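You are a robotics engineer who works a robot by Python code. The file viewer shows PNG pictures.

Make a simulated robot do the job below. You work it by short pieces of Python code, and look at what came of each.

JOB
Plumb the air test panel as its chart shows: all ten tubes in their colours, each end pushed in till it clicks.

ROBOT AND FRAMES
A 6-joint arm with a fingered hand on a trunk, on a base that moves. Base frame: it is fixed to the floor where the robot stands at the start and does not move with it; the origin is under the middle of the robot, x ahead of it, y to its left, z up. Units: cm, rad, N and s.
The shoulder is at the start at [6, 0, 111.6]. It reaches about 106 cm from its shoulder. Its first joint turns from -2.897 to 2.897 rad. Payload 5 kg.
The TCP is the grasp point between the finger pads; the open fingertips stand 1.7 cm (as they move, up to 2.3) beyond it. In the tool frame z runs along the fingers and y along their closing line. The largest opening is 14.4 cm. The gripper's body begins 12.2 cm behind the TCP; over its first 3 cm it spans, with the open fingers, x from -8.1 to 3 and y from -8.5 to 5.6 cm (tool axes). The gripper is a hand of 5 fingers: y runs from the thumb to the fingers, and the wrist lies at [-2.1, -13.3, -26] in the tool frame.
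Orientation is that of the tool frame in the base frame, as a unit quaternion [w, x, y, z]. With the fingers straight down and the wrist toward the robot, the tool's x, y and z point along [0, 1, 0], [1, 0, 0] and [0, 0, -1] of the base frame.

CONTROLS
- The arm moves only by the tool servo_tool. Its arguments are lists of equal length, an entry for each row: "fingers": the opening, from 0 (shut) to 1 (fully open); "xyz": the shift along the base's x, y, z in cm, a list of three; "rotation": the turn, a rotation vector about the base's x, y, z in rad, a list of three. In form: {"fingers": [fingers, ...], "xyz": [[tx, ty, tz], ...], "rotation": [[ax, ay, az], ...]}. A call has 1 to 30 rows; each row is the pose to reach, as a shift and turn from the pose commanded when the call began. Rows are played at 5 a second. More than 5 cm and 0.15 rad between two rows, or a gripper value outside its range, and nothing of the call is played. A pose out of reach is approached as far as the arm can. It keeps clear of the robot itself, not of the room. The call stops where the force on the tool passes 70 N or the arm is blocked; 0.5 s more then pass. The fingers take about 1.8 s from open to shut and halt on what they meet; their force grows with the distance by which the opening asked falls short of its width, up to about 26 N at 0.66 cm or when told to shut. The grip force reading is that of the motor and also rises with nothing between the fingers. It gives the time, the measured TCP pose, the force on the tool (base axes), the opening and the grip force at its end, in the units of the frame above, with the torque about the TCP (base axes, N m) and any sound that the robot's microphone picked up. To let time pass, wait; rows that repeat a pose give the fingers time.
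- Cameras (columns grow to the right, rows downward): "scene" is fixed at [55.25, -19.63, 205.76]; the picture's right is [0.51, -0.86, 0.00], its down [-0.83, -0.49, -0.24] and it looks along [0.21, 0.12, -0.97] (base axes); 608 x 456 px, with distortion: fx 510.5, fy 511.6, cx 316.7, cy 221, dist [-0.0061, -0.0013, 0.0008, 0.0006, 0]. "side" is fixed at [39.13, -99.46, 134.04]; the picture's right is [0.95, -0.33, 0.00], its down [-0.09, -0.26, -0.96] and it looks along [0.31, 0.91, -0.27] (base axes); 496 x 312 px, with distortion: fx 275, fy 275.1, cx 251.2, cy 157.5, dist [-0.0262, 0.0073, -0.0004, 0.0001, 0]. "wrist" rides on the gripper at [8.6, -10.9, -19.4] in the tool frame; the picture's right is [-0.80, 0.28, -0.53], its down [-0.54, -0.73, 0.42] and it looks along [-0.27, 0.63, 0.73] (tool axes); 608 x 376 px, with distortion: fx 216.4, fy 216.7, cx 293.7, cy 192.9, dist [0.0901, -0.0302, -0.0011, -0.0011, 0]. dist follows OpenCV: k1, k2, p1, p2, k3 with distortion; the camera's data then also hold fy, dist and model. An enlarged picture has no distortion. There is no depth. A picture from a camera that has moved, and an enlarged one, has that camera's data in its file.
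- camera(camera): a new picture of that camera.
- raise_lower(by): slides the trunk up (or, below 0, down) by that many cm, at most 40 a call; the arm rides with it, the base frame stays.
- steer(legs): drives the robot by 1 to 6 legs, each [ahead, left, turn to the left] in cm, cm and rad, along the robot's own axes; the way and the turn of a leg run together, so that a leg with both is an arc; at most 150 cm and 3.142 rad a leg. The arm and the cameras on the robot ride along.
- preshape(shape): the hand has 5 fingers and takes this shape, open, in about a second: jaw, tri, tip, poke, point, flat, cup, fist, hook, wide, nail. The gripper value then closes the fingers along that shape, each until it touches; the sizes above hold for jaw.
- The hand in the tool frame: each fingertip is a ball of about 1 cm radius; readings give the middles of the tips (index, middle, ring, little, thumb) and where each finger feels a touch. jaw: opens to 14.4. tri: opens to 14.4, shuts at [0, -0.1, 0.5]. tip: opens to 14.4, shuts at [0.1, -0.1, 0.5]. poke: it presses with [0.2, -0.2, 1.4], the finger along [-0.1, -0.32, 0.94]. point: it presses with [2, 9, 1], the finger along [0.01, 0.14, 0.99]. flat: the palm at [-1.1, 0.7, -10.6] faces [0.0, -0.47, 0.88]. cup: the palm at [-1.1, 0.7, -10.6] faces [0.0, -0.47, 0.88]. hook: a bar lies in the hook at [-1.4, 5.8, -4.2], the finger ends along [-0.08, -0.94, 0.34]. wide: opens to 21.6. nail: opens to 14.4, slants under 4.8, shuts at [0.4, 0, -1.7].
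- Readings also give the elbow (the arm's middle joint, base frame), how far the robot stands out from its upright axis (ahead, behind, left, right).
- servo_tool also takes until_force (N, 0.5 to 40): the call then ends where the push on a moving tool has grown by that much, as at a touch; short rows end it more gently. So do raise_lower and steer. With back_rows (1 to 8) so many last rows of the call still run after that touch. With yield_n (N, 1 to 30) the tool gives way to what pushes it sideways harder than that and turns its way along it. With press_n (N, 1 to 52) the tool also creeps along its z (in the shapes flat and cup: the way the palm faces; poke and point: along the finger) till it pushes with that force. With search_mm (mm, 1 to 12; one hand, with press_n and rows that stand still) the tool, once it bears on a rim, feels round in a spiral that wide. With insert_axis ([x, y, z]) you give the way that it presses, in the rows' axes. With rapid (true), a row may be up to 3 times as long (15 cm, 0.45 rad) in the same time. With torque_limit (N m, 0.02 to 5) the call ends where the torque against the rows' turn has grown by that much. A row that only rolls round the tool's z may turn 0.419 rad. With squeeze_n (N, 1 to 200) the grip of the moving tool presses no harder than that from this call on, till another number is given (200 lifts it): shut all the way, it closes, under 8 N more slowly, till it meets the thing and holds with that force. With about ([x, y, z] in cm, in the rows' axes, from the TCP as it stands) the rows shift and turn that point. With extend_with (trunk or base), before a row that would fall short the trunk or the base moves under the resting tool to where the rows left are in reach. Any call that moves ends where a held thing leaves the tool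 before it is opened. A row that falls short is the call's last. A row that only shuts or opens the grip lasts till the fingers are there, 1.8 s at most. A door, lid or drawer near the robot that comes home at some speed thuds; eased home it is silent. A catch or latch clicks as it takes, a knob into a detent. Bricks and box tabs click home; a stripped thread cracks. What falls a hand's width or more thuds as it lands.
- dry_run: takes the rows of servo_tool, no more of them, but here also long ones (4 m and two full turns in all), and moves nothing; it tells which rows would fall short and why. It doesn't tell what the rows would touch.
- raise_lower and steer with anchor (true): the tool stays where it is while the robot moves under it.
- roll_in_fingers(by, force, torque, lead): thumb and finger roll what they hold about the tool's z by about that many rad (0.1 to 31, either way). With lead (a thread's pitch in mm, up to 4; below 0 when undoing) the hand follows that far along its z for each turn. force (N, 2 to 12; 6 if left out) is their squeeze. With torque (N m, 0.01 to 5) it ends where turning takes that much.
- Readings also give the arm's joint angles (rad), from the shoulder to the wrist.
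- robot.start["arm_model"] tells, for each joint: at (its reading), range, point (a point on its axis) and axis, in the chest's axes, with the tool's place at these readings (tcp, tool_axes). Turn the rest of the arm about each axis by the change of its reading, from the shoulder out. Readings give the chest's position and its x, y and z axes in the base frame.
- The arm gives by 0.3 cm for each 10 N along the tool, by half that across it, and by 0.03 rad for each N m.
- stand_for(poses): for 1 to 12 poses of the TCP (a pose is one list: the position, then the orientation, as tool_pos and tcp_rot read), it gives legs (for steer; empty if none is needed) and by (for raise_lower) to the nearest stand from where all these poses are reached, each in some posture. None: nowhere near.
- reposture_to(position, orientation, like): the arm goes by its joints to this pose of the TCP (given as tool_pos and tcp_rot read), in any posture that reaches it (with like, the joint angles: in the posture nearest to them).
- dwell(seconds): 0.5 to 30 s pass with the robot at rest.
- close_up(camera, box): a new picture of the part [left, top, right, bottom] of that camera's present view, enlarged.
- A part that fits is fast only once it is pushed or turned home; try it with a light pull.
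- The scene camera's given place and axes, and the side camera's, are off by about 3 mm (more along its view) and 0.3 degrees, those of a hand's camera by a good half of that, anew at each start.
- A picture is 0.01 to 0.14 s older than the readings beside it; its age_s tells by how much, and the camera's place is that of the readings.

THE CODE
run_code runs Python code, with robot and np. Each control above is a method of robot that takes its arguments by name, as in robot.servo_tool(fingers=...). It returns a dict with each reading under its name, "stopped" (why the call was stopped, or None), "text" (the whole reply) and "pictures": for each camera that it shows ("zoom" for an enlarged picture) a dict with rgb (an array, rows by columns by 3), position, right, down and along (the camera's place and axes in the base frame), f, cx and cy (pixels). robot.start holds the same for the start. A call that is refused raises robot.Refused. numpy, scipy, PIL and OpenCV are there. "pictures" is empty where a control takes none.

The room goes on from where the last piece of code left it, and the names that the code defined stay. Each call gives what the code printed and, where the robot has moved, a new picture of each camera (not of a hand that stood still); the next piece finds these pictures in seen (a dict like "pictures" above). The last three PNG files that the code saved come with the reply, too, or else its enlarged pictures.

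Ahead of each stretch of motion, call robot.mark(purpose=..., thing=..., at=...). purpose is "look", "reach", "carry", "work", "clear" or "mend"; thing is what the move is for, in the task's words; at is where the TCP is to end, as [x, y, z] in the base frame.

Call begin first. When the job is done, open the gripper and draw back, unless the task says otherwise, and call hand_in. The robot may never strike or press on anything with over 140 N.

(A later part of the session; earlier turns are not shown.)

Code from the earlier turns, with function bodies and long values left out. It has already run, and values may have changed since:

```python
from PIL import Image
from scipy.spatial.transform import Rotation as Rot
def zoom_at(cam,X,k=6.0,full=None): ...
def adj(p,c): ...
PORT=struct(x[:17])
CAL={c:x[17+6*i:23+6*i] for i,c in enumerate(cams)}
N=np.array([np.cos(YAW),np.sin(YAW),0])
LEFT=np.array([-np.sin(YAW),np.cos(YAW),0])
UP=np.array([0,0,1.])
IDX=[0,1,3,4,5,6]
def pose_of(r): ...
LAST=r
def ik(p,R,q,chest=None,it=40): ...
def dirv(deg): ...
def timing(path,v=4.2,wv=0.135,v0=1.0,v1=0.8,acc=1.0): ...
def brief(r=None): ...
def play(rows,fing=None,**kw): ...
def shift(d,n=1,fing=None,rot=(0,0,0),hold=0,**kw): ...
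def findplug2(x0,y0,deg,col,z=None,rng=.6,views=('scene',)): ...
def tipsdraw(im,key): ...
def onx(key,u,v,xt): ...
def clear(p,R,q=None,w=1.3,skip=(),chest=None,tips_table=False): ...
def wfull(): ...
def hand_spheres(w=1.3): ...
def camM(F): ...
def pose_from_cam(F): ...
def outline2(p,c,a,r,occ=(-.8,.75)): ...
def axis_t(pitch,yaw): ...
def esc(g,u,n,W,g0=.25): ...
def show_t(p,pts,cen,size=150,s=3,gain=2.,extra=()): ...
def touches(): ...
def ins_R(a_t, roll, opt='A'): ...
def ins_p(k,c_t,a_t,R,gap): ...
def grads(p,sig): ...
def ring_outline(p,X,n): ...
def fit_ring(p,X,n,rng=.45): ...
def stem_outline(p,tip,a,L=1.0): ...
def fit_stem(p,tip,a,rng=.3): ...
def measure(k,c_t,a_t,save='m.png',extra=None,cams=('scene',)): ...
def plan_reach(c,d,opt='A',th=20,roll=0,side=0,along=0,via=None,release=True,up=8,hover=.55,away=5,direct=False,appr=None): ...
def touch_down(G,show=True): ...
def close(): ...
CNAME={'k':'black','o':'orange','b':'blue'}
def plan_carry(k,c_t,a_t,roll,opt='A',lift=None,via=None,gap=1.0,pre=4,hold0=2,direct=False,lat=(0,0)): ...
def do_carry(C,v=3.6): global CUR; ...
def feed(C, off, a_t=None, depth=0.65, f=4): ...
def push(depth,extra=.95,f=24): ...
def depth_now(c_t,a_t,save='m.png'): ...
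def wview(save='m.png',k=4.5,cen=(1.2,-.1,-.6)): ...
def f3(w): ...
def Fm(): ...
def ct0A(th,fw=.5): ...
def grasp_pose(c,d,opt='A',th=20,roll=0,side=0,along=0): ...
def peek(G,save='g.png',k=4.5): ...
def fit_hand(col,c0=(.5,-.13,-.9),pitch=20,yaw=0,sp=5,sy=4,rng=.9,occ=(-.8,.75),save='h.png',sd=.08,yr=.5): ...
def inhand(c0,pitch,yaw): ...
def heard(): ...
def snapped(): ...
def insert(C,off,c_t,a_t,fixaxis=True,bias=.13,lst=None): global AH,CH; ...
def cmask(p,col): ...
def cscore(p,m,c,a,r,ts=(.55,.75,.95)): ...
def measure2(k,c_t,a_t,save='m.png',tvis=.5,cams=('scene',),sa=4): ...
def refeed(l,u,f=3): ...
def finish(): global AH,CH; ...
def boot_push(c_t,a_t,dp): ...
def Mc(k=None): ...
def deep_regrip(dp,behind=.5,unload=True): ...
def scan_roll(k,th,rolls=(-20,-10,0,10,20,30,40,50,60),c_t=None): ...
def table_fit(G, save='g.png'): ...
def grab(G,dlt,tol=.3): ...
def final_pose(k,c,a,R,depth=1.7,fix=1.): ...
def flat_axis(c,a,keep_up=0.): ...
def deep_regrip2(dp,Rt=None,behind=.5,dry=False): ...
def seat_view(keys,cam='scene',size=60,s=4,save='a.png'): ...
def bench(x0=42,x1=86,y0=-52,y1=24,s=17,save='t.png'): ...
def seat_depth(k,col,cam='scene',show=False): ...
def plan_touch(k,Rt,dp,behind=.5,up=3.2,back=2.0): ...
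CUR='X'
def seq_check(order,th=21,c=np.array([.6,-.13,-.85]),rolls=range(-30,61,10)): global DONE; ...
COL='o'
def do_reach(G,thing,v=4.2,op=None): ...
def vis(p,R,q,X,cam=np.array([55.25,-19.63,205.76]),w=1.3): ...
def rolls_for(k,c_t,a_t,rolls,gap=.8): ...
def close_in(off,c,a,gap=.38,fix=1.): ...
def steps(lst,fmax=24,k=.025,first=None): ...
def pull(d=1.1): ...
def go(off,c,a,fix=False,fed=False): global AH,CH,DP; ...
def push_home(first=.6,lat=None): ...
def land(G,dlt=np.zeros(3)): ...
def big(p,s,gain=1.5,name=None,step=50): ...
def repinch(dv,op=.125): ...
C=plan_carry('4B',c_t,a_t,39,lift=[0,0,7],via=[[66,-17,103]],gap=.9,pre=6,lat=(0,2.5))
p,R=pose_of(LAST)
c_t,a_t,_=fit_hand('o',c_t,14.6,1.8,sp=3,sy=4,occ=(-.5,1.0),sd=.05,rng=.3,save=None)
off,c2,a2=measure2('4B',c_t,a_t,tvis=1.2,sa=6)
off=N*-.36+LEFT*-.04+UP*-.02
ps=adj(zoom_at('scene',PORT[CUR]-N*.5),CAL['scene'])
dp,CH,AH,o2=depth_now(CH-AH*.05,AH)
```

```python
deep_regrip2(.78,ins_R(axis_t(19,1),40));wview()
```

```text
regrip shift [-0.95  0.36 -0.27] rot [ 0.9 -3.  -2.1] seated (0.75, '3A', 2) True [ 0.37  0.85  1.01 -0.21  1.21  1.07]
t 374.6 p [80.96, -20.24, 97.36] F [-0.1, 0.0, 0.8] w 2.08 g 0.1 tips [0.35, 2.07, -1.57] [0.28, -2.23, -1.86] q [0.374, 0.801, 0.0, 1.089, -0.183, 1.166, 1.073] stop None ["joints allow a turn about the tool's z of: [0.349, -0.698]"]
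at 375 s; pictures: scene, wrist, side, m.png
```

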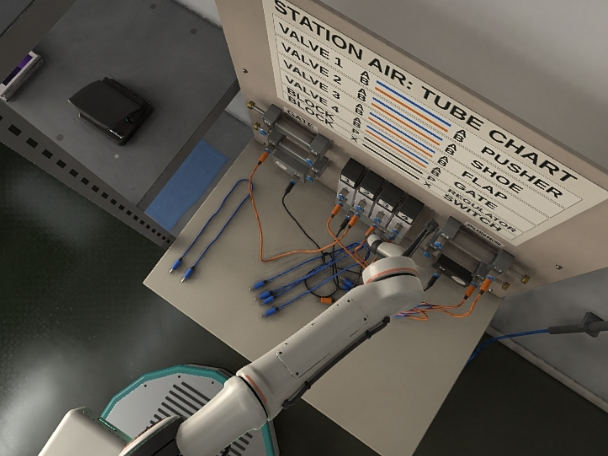

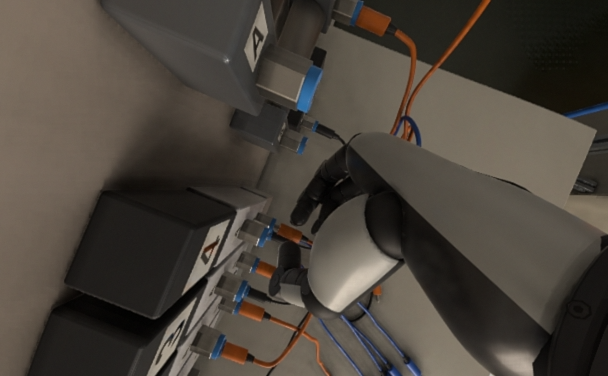

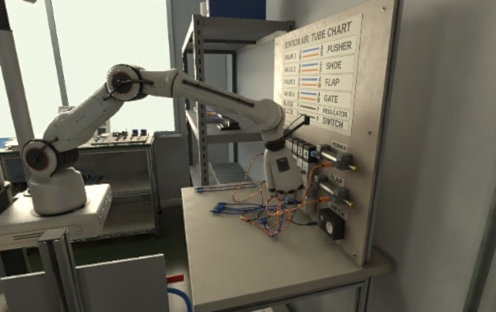

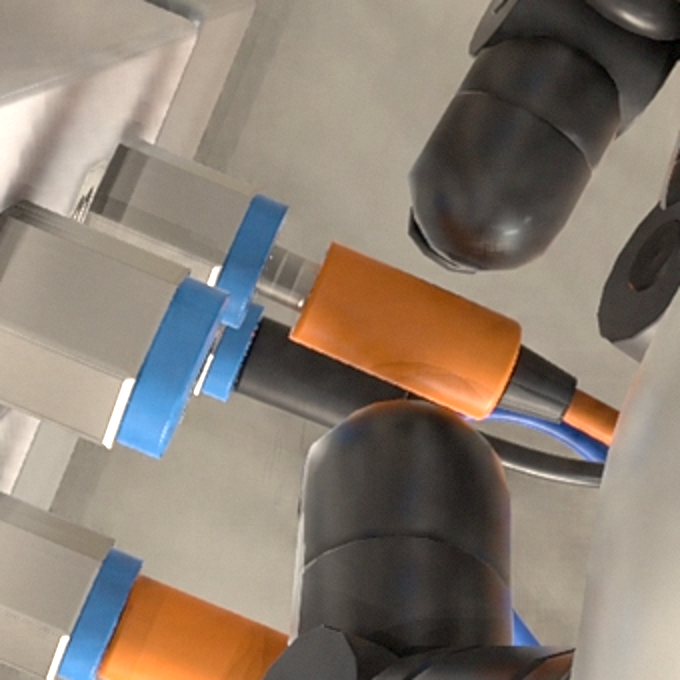

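```python
push_home(.7,-LEFT*.05)
ps=robot.close_up(camera='side',box=[205,150,335,250])['pictures']['zoom'];big(ps,3,name='s.png')
bench(50,86,-46,4,24)
```

```text
closed w 0.35 g 26.1 F [ 0.47 -1.28 -0.7 ]
 step 0.7 lat [0. 0.] F [-15.53  -1.97   3.28] M [8.8 0.3] g 25.9 w 0.42 []
 step 0.3 lat [-0.    0.11] F [-18.81  -2.38   1.06] M [13.2 -6.8] g 25.6 w 0.49 []
 step 0.25 lat [0.06 0.12] F [-19.84  -3.55   0.77] M [ 8.6 -2.3] g 26.3 w 0.5 []
 step 0.2 lat [0.03 0.12] F [-17.56  -4.15  -0.69] M [5.3 2.1] g 26.1 w 0.5 ['heard: snap']
pull F [10.92 -5.44 -3.69] w 0.36 []
at 381 s; pictures: scene, wrist, side, m.png, s.png, t.png
```

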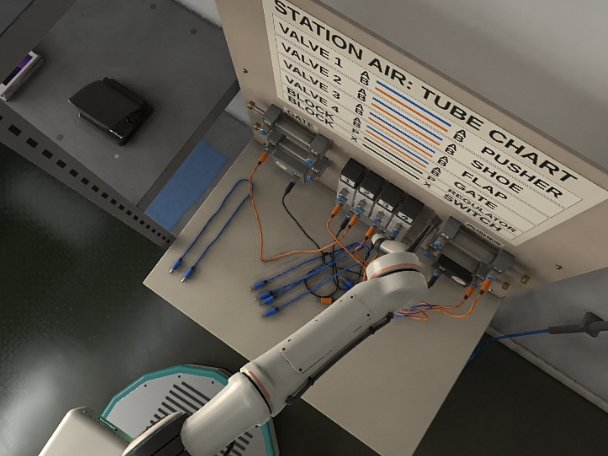

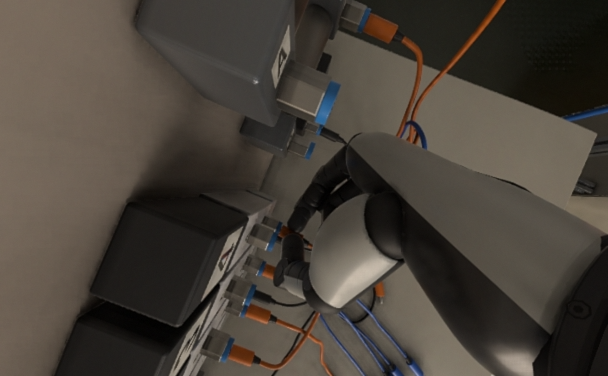

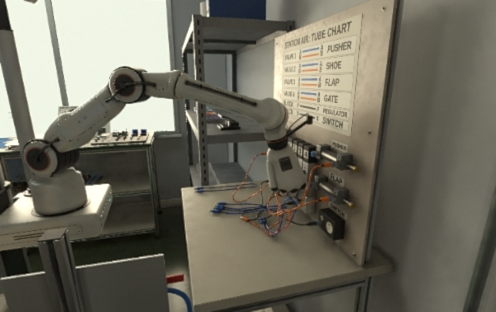

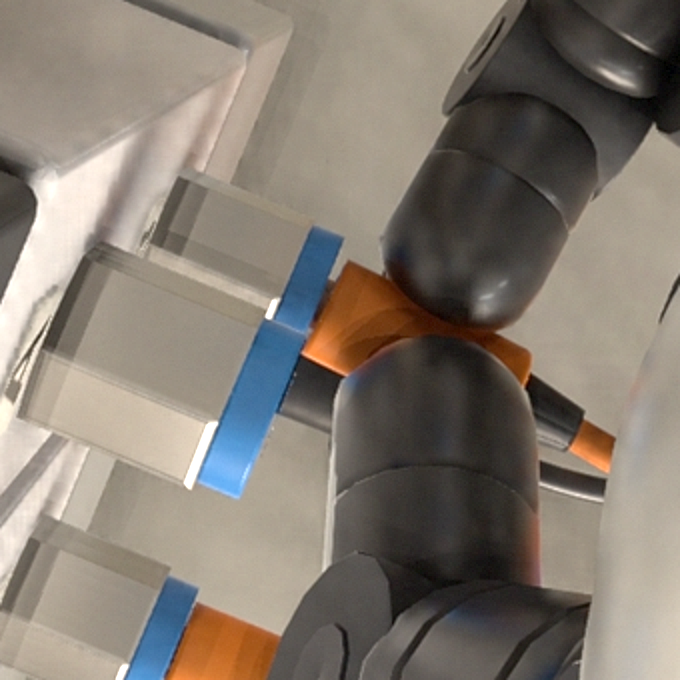

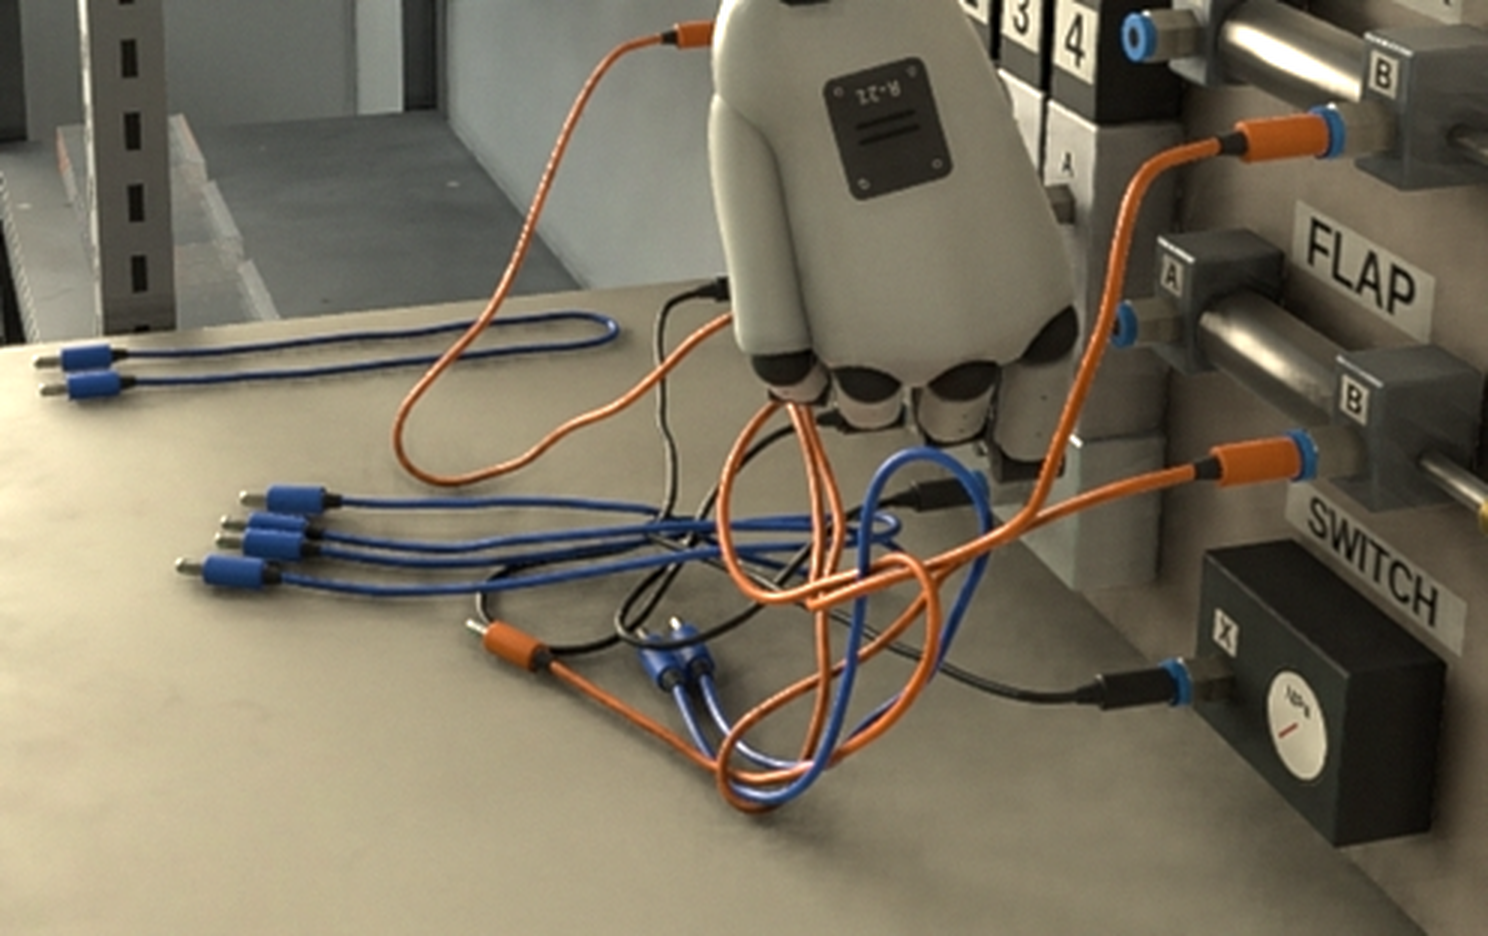

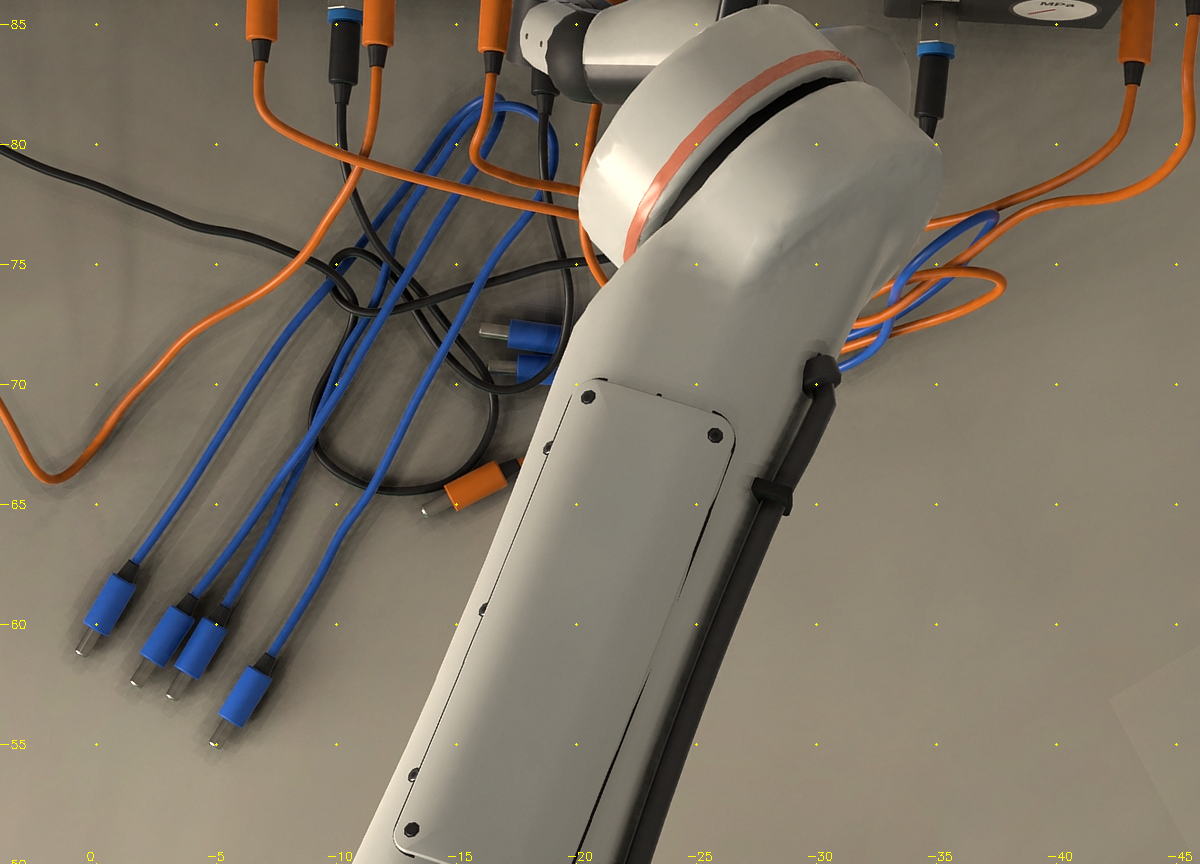

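```python
shift(N*1.05-LEFT*.13-UP*.09,n=3,hold=2);print(f3(Fm()),heard());wview()
c,d,sc,im=findplug2(65.8,-15.8,119,'o');print(c,d,sc);Image.fromarray(im).save('a.png')
```

```text
[-14.12  -3.21   1.  ] []
[ 65.76  -15.802  86.52 ] 117.03950514430372 0.47496838538128383
at 382 s; pictures: scene, wrist, side, m.png, a.png
```

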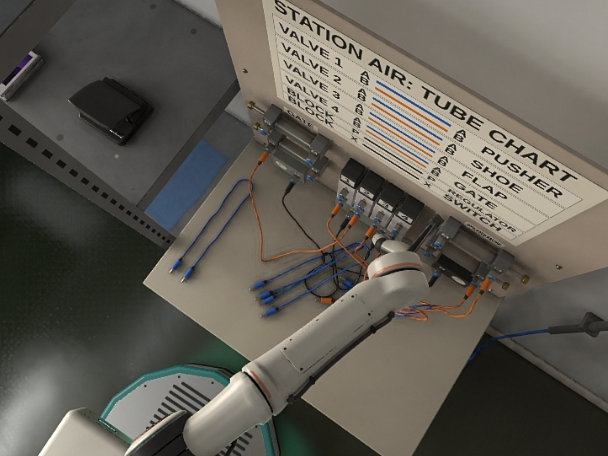

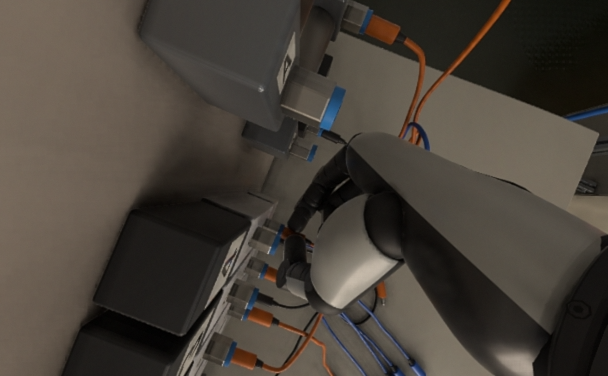

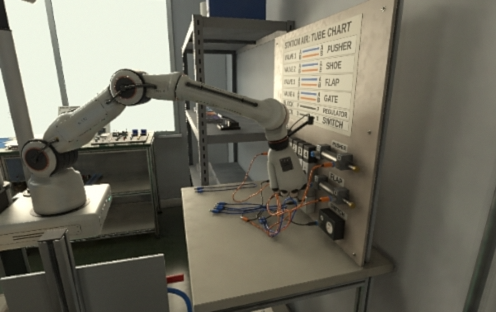

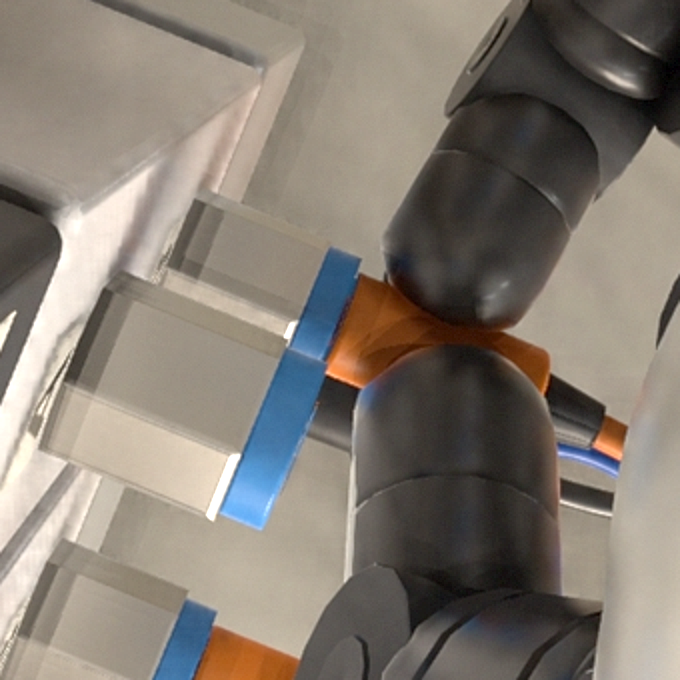

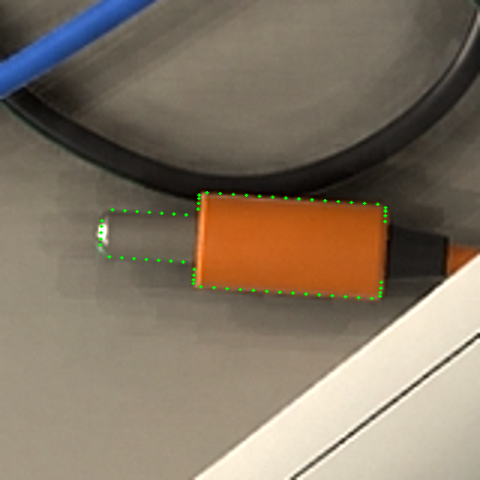

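```python
G=plan_reach(c,d,'A',20,2,side=0,up=9,away=7,via=[[66,-17,102]],hover=.7,appr=[-1.5,0,0]);G['side']=0
assert G['info']['clear'][0]>.5
do_reach(G,'orange tube end')
dlt=table_fit(G)
```

```text
{'ok': True, 'L': np.float64(32.4), 'rot': 2.17, 'margin': np.float64(0.98), 'j6min': np.float64(1.15), 'j4min': np.float64(1.01), 'clear': (0.62, '3A', 2), 'at': 0.0, 'q': array([ 0.53,  0.8 ,  1.47,  0.55,  1.15, -1.72])}
at grasp (1.92, 'table', 2)
t 388.6 p [66.11, -16.03, 86.35] F [-0.9, 0.5, -0.2] w 2.3 g 0.2 tips [0.32, 2.24, -1.59] [0.22, -2.3, -1.83] q [0.527, 0.796, 0.0, 1.461, 0.545, 1.154, -1.721] stop None ["joints allow a turn about the tool's z of: [2.967, -1.047]"]
in hand c [ 0.495 -0.192  0.055] pitch 19.9 yaw -0.3 score 0.678
offset fwd,left 0.26 0.09
at 389 s; pictures: scene, wrist, side, g.png
```

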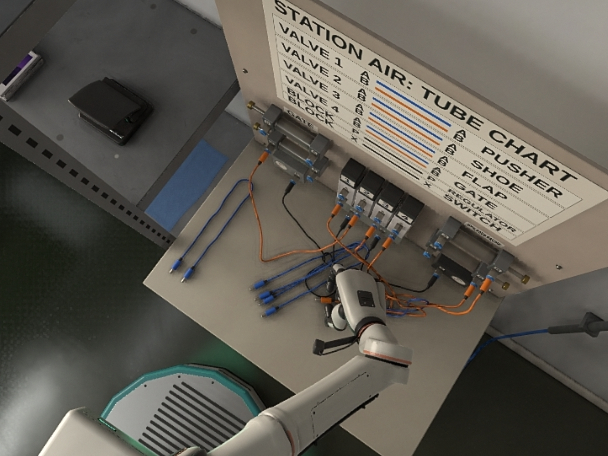

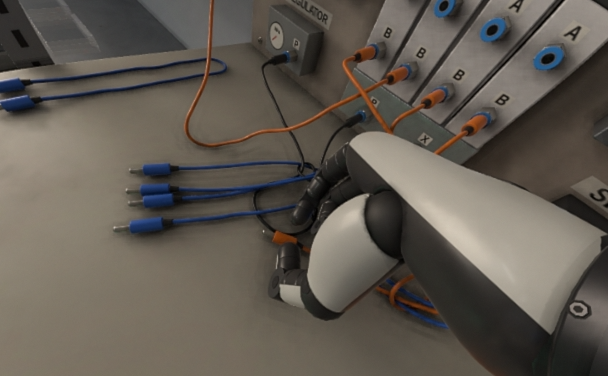

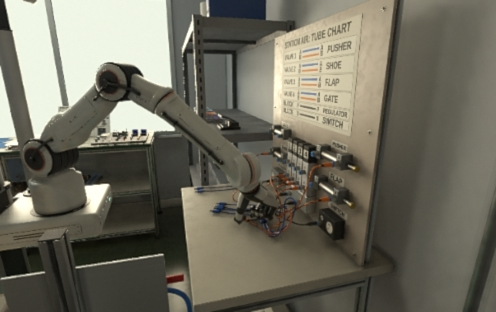

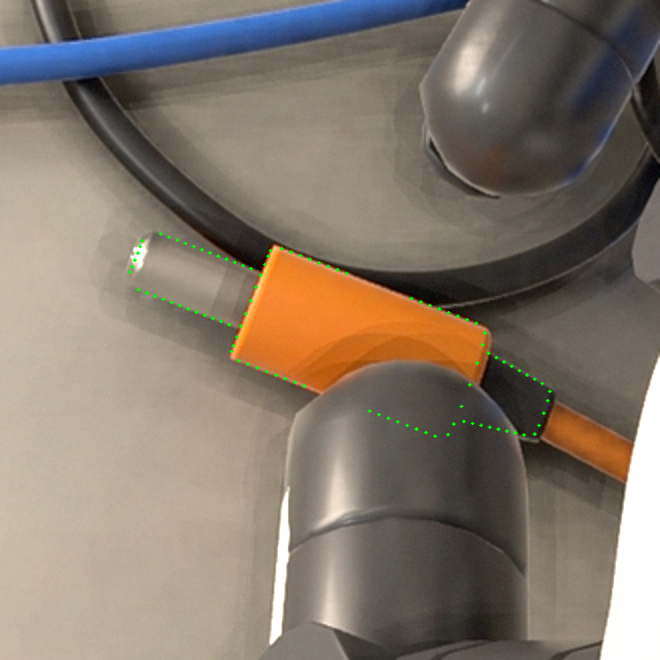

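```python
def sweep(G,dlt,pivot,deg,yaw,n=6,dz=(-.05,-.3)):
    p,R=pose_of(LAST);pv=np.array([pivot[0],pivot[1],p[2]]);rows=[]
    for t in np.arange(1,n+1)/n:
        s=t*t*(3-2*t)*.5+t*.5
        P=pv+Rot.from_rotvec(UP*np.radians(deg*s)).apply(p+dlt*min(1,3*t)-pv)+UP*(dz[0]*min(1,2*t)+(dz[1]-dz[0])*max(0,(s-.55)/.45))
        rows.append((P,Rot.from_rotvec(UP*np.radians(yaw*s)).as_matrix()@R))
    robot.mark(purpose='reach',thing=CNAME[COL]+' tube end',at=rows[-1][0].tolist())
    play(rows);brief()
    G2=dict(G);G2['d']=G['d']+yaw;G2['pg']=np.r_[rows[-1][0][:2],G['pg'][2]];G2['side']=0;return G2
G=sweep(G,dlt,(70,-27),21,18)
G['side']=.55;dlt=table_fit(G);G['side']=0
```

```text
t 390.5 p [62.03, -17.96, 85.84] F [0.0, 0.2, -0.7] w 2.19 g 0.2 tips [0.41, 2.12, -1.49] [0.3, -2.19, -1.82] q [0.56, 0.866, 0.0, 1.34, 0.309, 1.44, -1.991] stop None ["joints allow a turn about the tool's z of: [3.316, -0.873]"]
in hand c [ 0.295  0.696 -0.812] pitch 20.2 yaw 4.4 score 0.544
offset fwd,left -0.24 -0.37
at 391 s; pictures: scene, wrist, side, g.png
```

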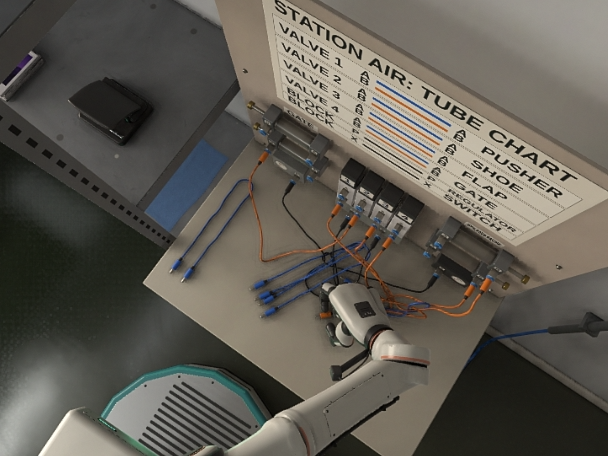

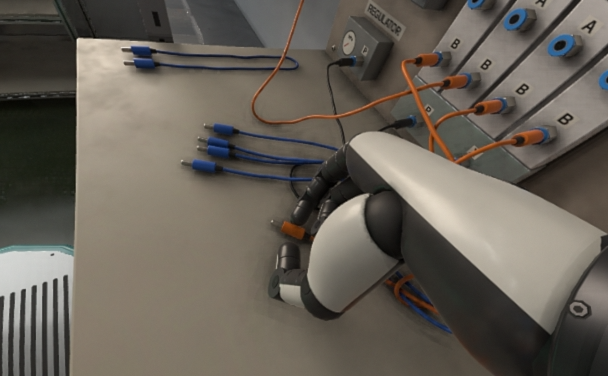

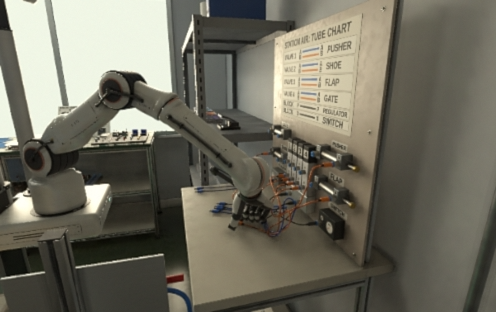

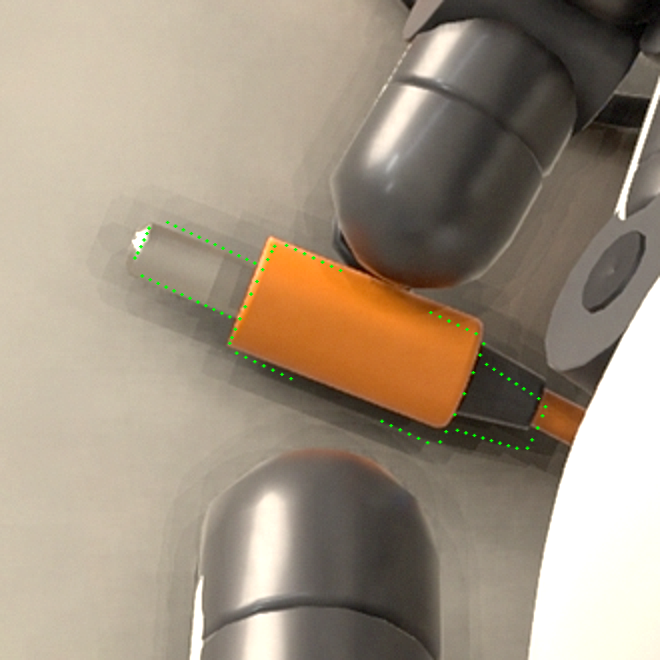

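```python
lf=np.cross(UP,dirv(G['d']))
r_=grab(G,dirv(G['d'])*-.25+lf*.25)
```

```text
t 392.6 p [62.08, -18.38, 85.47] F [0.2, 1.0, 1.2] w 2.21 g 0.1 tips [0.27, 2.07, -1.62] [0.3, -2.19, -1.82] q [0.565, 0.88, 0.0, 1.328, 0.307, 1.442, -1.997] stop stopped in row 5: the force on the tool changed by as much as was asked; the commanded pose now lies on the row's line, as far along as the tool got ['touch: [[-0.28, 1.46, -0.68], -, -, -, -]', "joints allow a turn about the tool's z of: [3.316, -0.698]", "stopped in row 5: the force on the tool changed by as much as was asked; the commanded pose now lies on the row's line, as far along as the tool got"]
plan z 85.61
t 394.9 p [62.13, -18.31, 85.44] F [0.6, 0.5, 3.2] w 0.44 g 5.7 tips [0.57, 1.08, -1.55] [0.42, -1.6, -1.84] q [0.565, 0.881, 0.0, 1.328, 0.307, 1.44, -1.997] stop None ['mean force: [0.18, 0.37, 2.19]', 'touch: [[0.31, 0.45, -1.31], -, -, -, [0.39, -0.73, -1.24]]', "joints allow a turn about the tool's z of: [3.316, -0.698]"]
in hand c [ 0.684 -0.092 -0.767] pitch 20.5 yaw -5.7 score 0.601
at 395 s; pictures: scene, wrist, side, h.png
```

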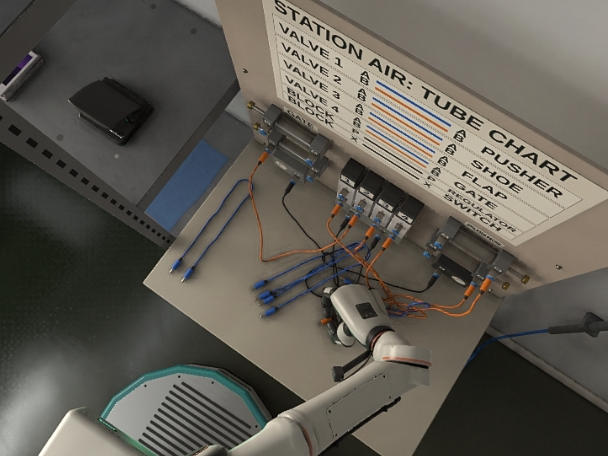

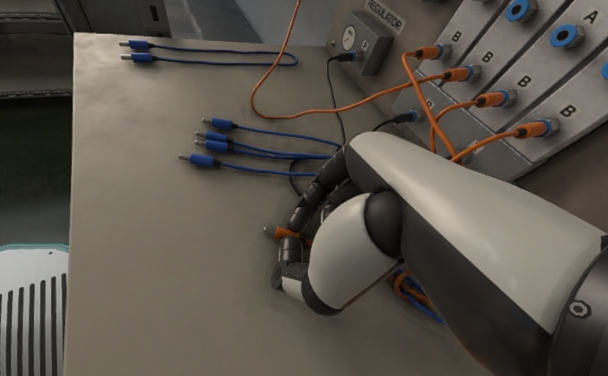

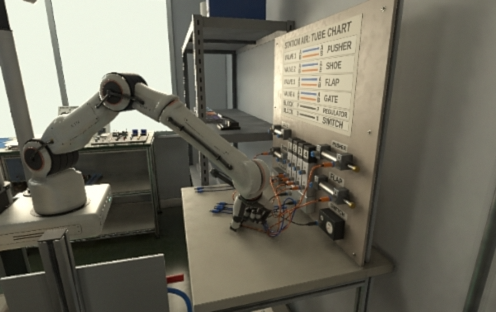

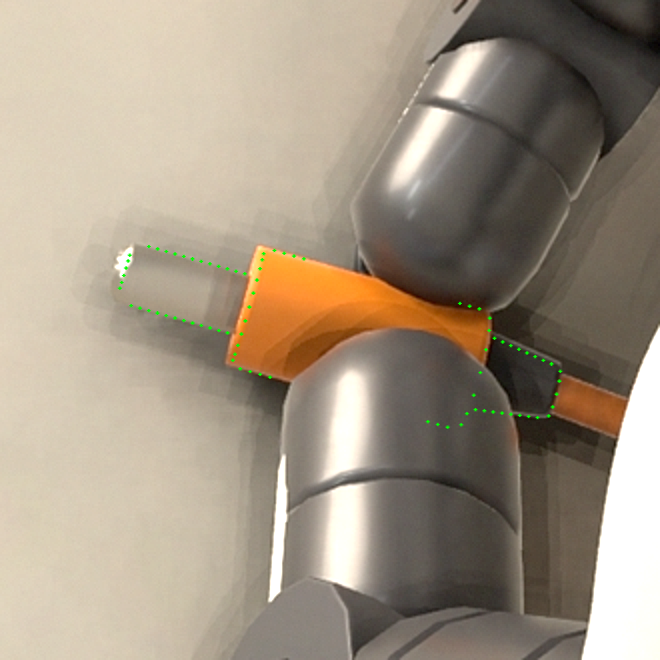

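```python
c_t=np.array([.78,-.14,-1.0]);a_t=axis_t(20,-1)
rolls_for('GB',c_t,a_t,[15,20,25,30,35,40,50])
C=plan_carry('GB',c_t,a_t,32,lift=[-1,2,5],via=[[63,-3,99],[70,6,107]],gap=.9,pre=4)
for i,(p,R,q) in enumerate(C['path']):
    if i%10==0: print(i,p.round(1),(R@a_t).round(2),q[IDX].round(2),clear(p,R,q,1.3),round(np.linalg.norm(p-[70,-27,89]),1))
```

```text
15 (2.41, 'cyl1112b', 0) (2.91, 'post', 38) vis (1.0, 21) (2.0, 21) [-0.27  0.84  0.7  -1.03  1.78  1.53]
20 (2.41, 'cyl1112b', 0) (3.02, 'cyl1112b', 0) vis (1.0, 21) (2.0, 21) [-0.24  0.8   0.74 -0.92  1.72  1.54]
25 (2.41, 'cyl1112b', 0) (3.01, 'cyl1112b', 0) vis (1.2, 21) (2.2, 21) [-0.21  0.77  0.79 -0.8   1.66  1.55]
30 (2.41, 'cyl1112b', 0) (2.82, 'GA', 7) vis (1.6, 21) (2.4, 23) [-0.17  0.75  0.83 -0.69  1.61  1.56]
35 (2.41, 'cyl1112b', 0) (2.72, 'GA', 7) vis (0.9, 23) (1.8, 23) [-0.14  0.72  0.87 -0.58  1.55  1.55]
40 (2.41, 'cyl1112b', 0) (2.75, 'GA', 7) vis (0.4, 23) (1.1, 28) [-0.11  0.7   0.9  -0.47  1.51  1.53]
50 (2.1, 'GA', 8) (2.59, 'GA', 8) vis (0.2, 33) (-0.1, 28) [-0.04  0.68  0.97 -0.24  1.43  1.48]
{'ok': True, 'L': np.float64(48.8), 'rot': 2.68, 'margin': np.float64(0.98), 'j6min': np.float64(1.43), 'j4min': np.float64(1.02), 'clear': (1.75, 'table', 2), 'at': 0.0, 'q': array([-0.17,  0.63,  1.02, -0.62,  1.5 ,  1.61])}
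seated (2.41, 'cyl1112b', 0)
0 [ 62.1 -18.3  85.4] [-0.72  0.7   0.  ] [ 0.56  0.88  1.34  0.31  1.43 -2.  ] (1.75, 'table', 2) 12.3
10 [ 61.4 -16.6  89.2] [-0.68  0.73  0.03] [ 0.54  0.79  1.39  0.28  1.44 -1.88] (5.55, 'table', 10) 13.5
20 [ 61.5 -14.2  91.8] [-0.6   0.79  0.09] [ 0.49  0.74  1.4   0.23  1.44 -1.67] (5.87, '4B', 20) 15.7
30 [ 61.8 -11.5  93.5] [-0.49  0.86  0.13] [ 0.44  0.71  1.4   0.17  1.44 -1.42] (5.9, '3B', 20) 18.1
40 [62.2 -8.8 95.3] [-0.34  0.93  0.15] [ 0.38  0.68  1.39  0.1   1.44 -1.15] (5.92, '3B', 20) 20.8
50 [62.6 -5.9 97.1] [-0.14  0.98  0.13] [ 0.32  0.64  1.39  0.02  1.44 -0.82] (6.91, '2B', 22) 23.8
60 [63.4 -3.1 99.1] [0.1  0.99 0.06] [ 0.25  0.6   1.39 -0.07  1.44 -0.47] (7.38, '1B', 8) 26.8
70 [ 64.7  -0.8 101. ] [ 0.32  0.95 -0.03] [ 0.19  0.56  1.38 -0.16  1.44 -0.14] (7.73, '1B', 8) 29.3
80 [ 66.3   1.3 102.8] [ 0.53  0.84 -0.1 ] [ 0.14  0.53  1.37 -0.24  1.44  0.19] (8.37, '1B', 7) 31.7
90 [ 68.1   3.5 104.8] [ 0.72  0.68 -0.16] [ 0.07  0.49  1.37 -0.32  1.44  0.53] (9.0, 'table', 0) 34.4
100 [ 70.    5.7 106.7] [ 0.86  0.49 -0.17] [-0.    0.47  1.35 -0.4   1.44  0.86] (9.0, 'table', 0) 37.2
110 [ 72.1   7.6 108.3] [ 0.94  0.3  -0.14] [-0.06  0.46  1.32 -0.47  1.44  1.14] (8.92, 'GA', 8) 39.7
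120 [ 74.4   9.4 109.8] [ 0.99  0.14 -0.09] [-0.12  0.48  1.27 -0.53  1.44  1.37] (8.08, 'GA', 7) 42.1
130 [ 77.   11.  111.1] [ 1.    0.   -0.03] [-0.16  0.51  1.2  -0.58  1.44  1.57] (6.28, 'GB', 0) 44.5
at 395 s; pictures: none, as the robot has not moved
```

```python
CUR='GB';robot.mark(purpose='carry',thing='orange tube end to gate B',at=C['ps'].tolist())
play(timing(C['path'][:96],v=3.2,v0=.6,v1=1.0,acc=.6),fing=0,squeeze_n=200);brief()
ps=robot.close_up(camera='side',box=[205,140,335,240])['pictures']['zoom'];big(ps,3,name='s.png')
bench(54,86,-46,4,24);wview()
```

```text
t 399.7 p [68.91, 4.56, 105.75] F [0.1, -1.0, -0.4] w 0.09 g 11.9 tips [0.57, 1.0, -1.48] [0.24, -1.39, -1.79] q [0.037, 0.475, 0.0, 1.363, -0.36, 1.438, 0.686] stop None ['touch: [[0.19, 0.41, -1.02], -, -, -, [0.3, -0.6, -1.1]]', "joints allow a turn about the tool's z of: [0.873, -2.793]"]
at 400 s; pictures: scene, wrist, side, s.png, t.png, m.png
```

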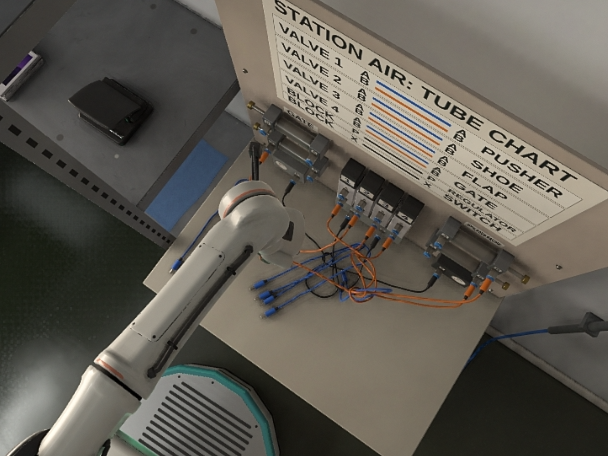

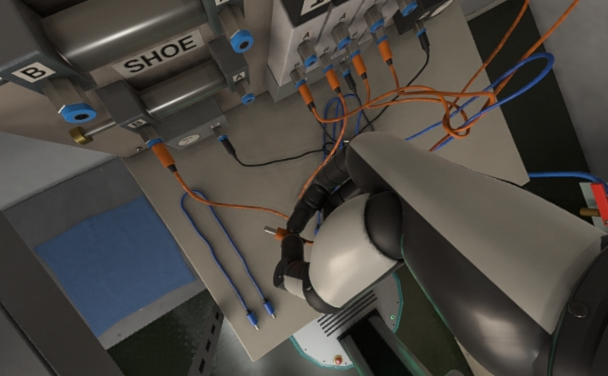

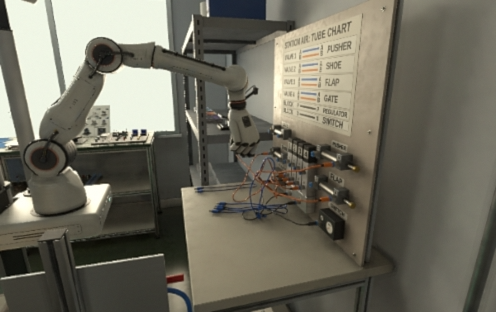

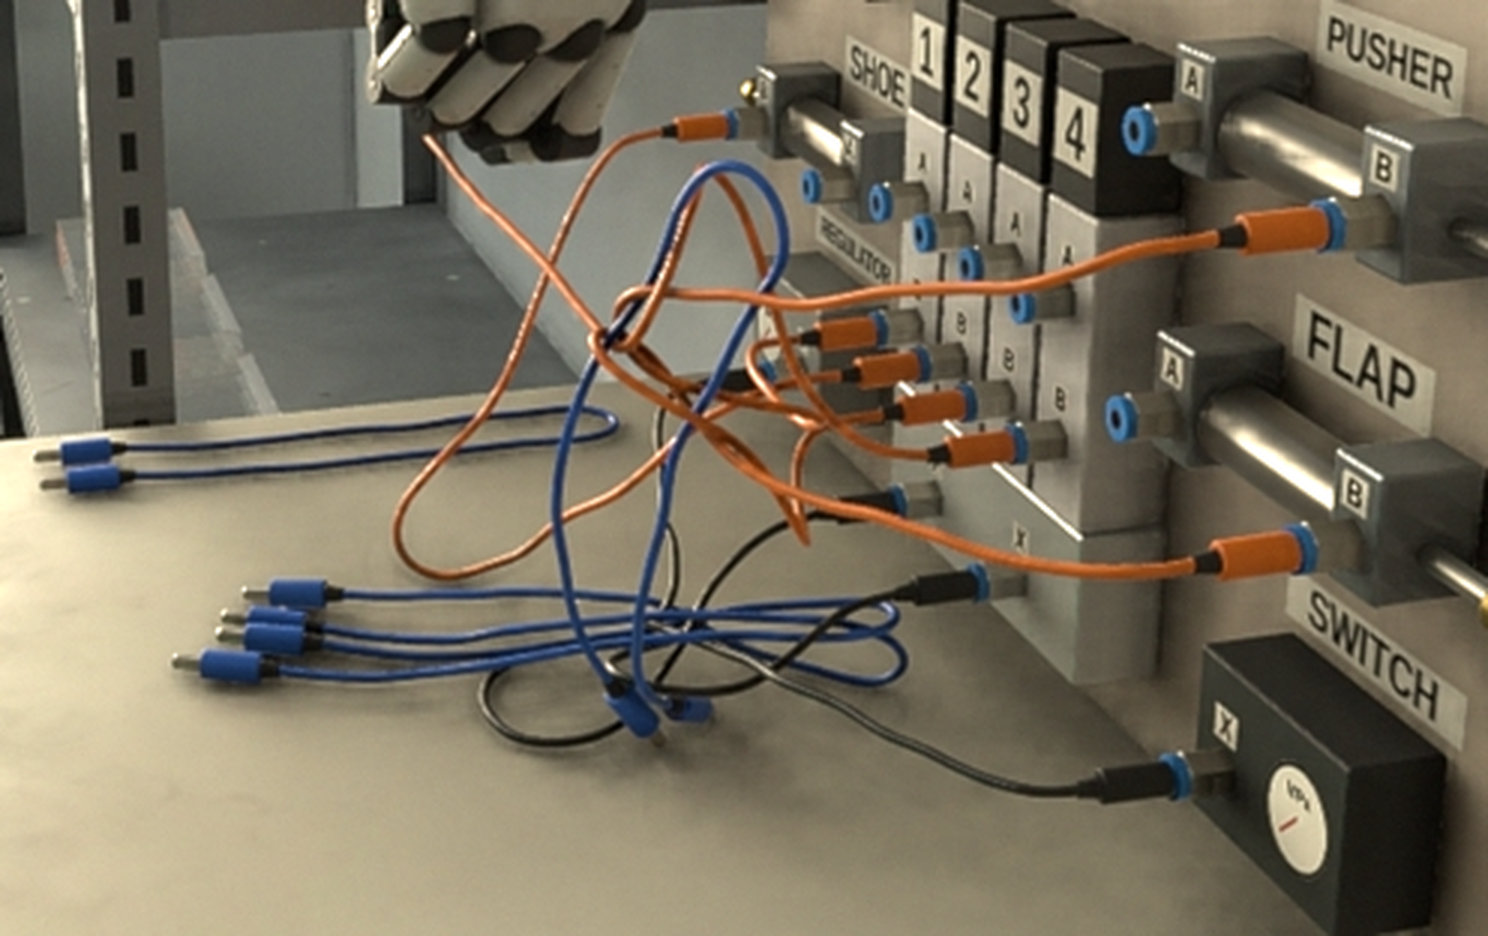

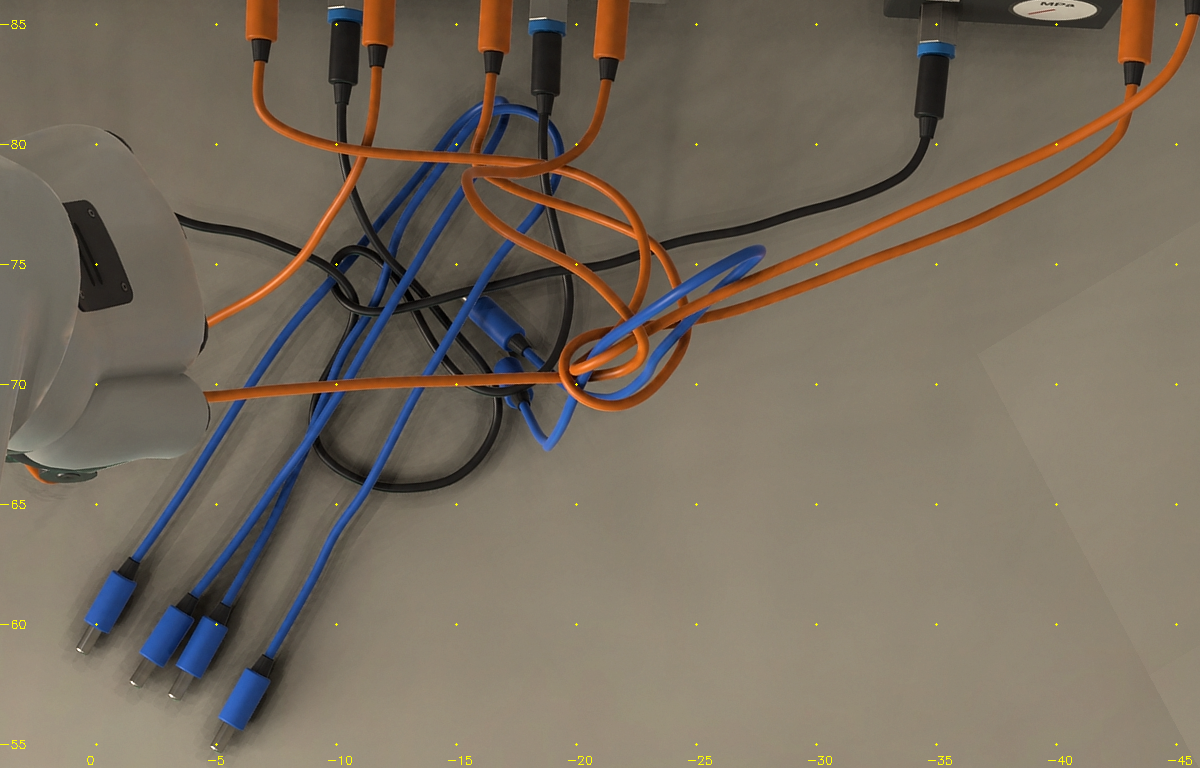

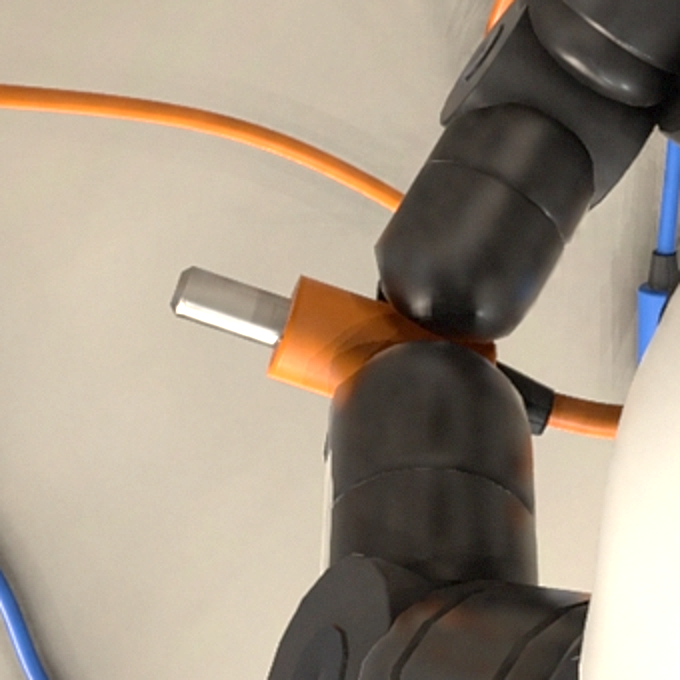

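```python
play(timing(C['path'][95:121],v=1.5,v0=.6,v1=.8,acc=.6),fing=0,until_force=3.5);brief()
ps=robot.close_up(camera='side',box=[215,140,335,230])['pictures']['zoom'];big(ps,3,name='s.png')
bench(60,86,-36,0,32);wview()
```

```text
t 403.7 p [74.38, 9.52, 109.57] F [0.2, -0.3, -0.2] w 0.09 g 11.8 tips [0.57, 1.0, -1.48] [0.22, -1.36, -1.77] q [-0.117, 0.476, 0.0, 1.272, -0.534, 1.445, 1.37] stop None ['touch: [[0.18, 0.42, -0.97], -, -, -, [0.24, -0.62, -1.12]]', "joints allow a turn about the tool's z of: [0.873, -1.047]"]
at 404 s; pictures: scene, wrist, side, s.png, t.png, m.png
```

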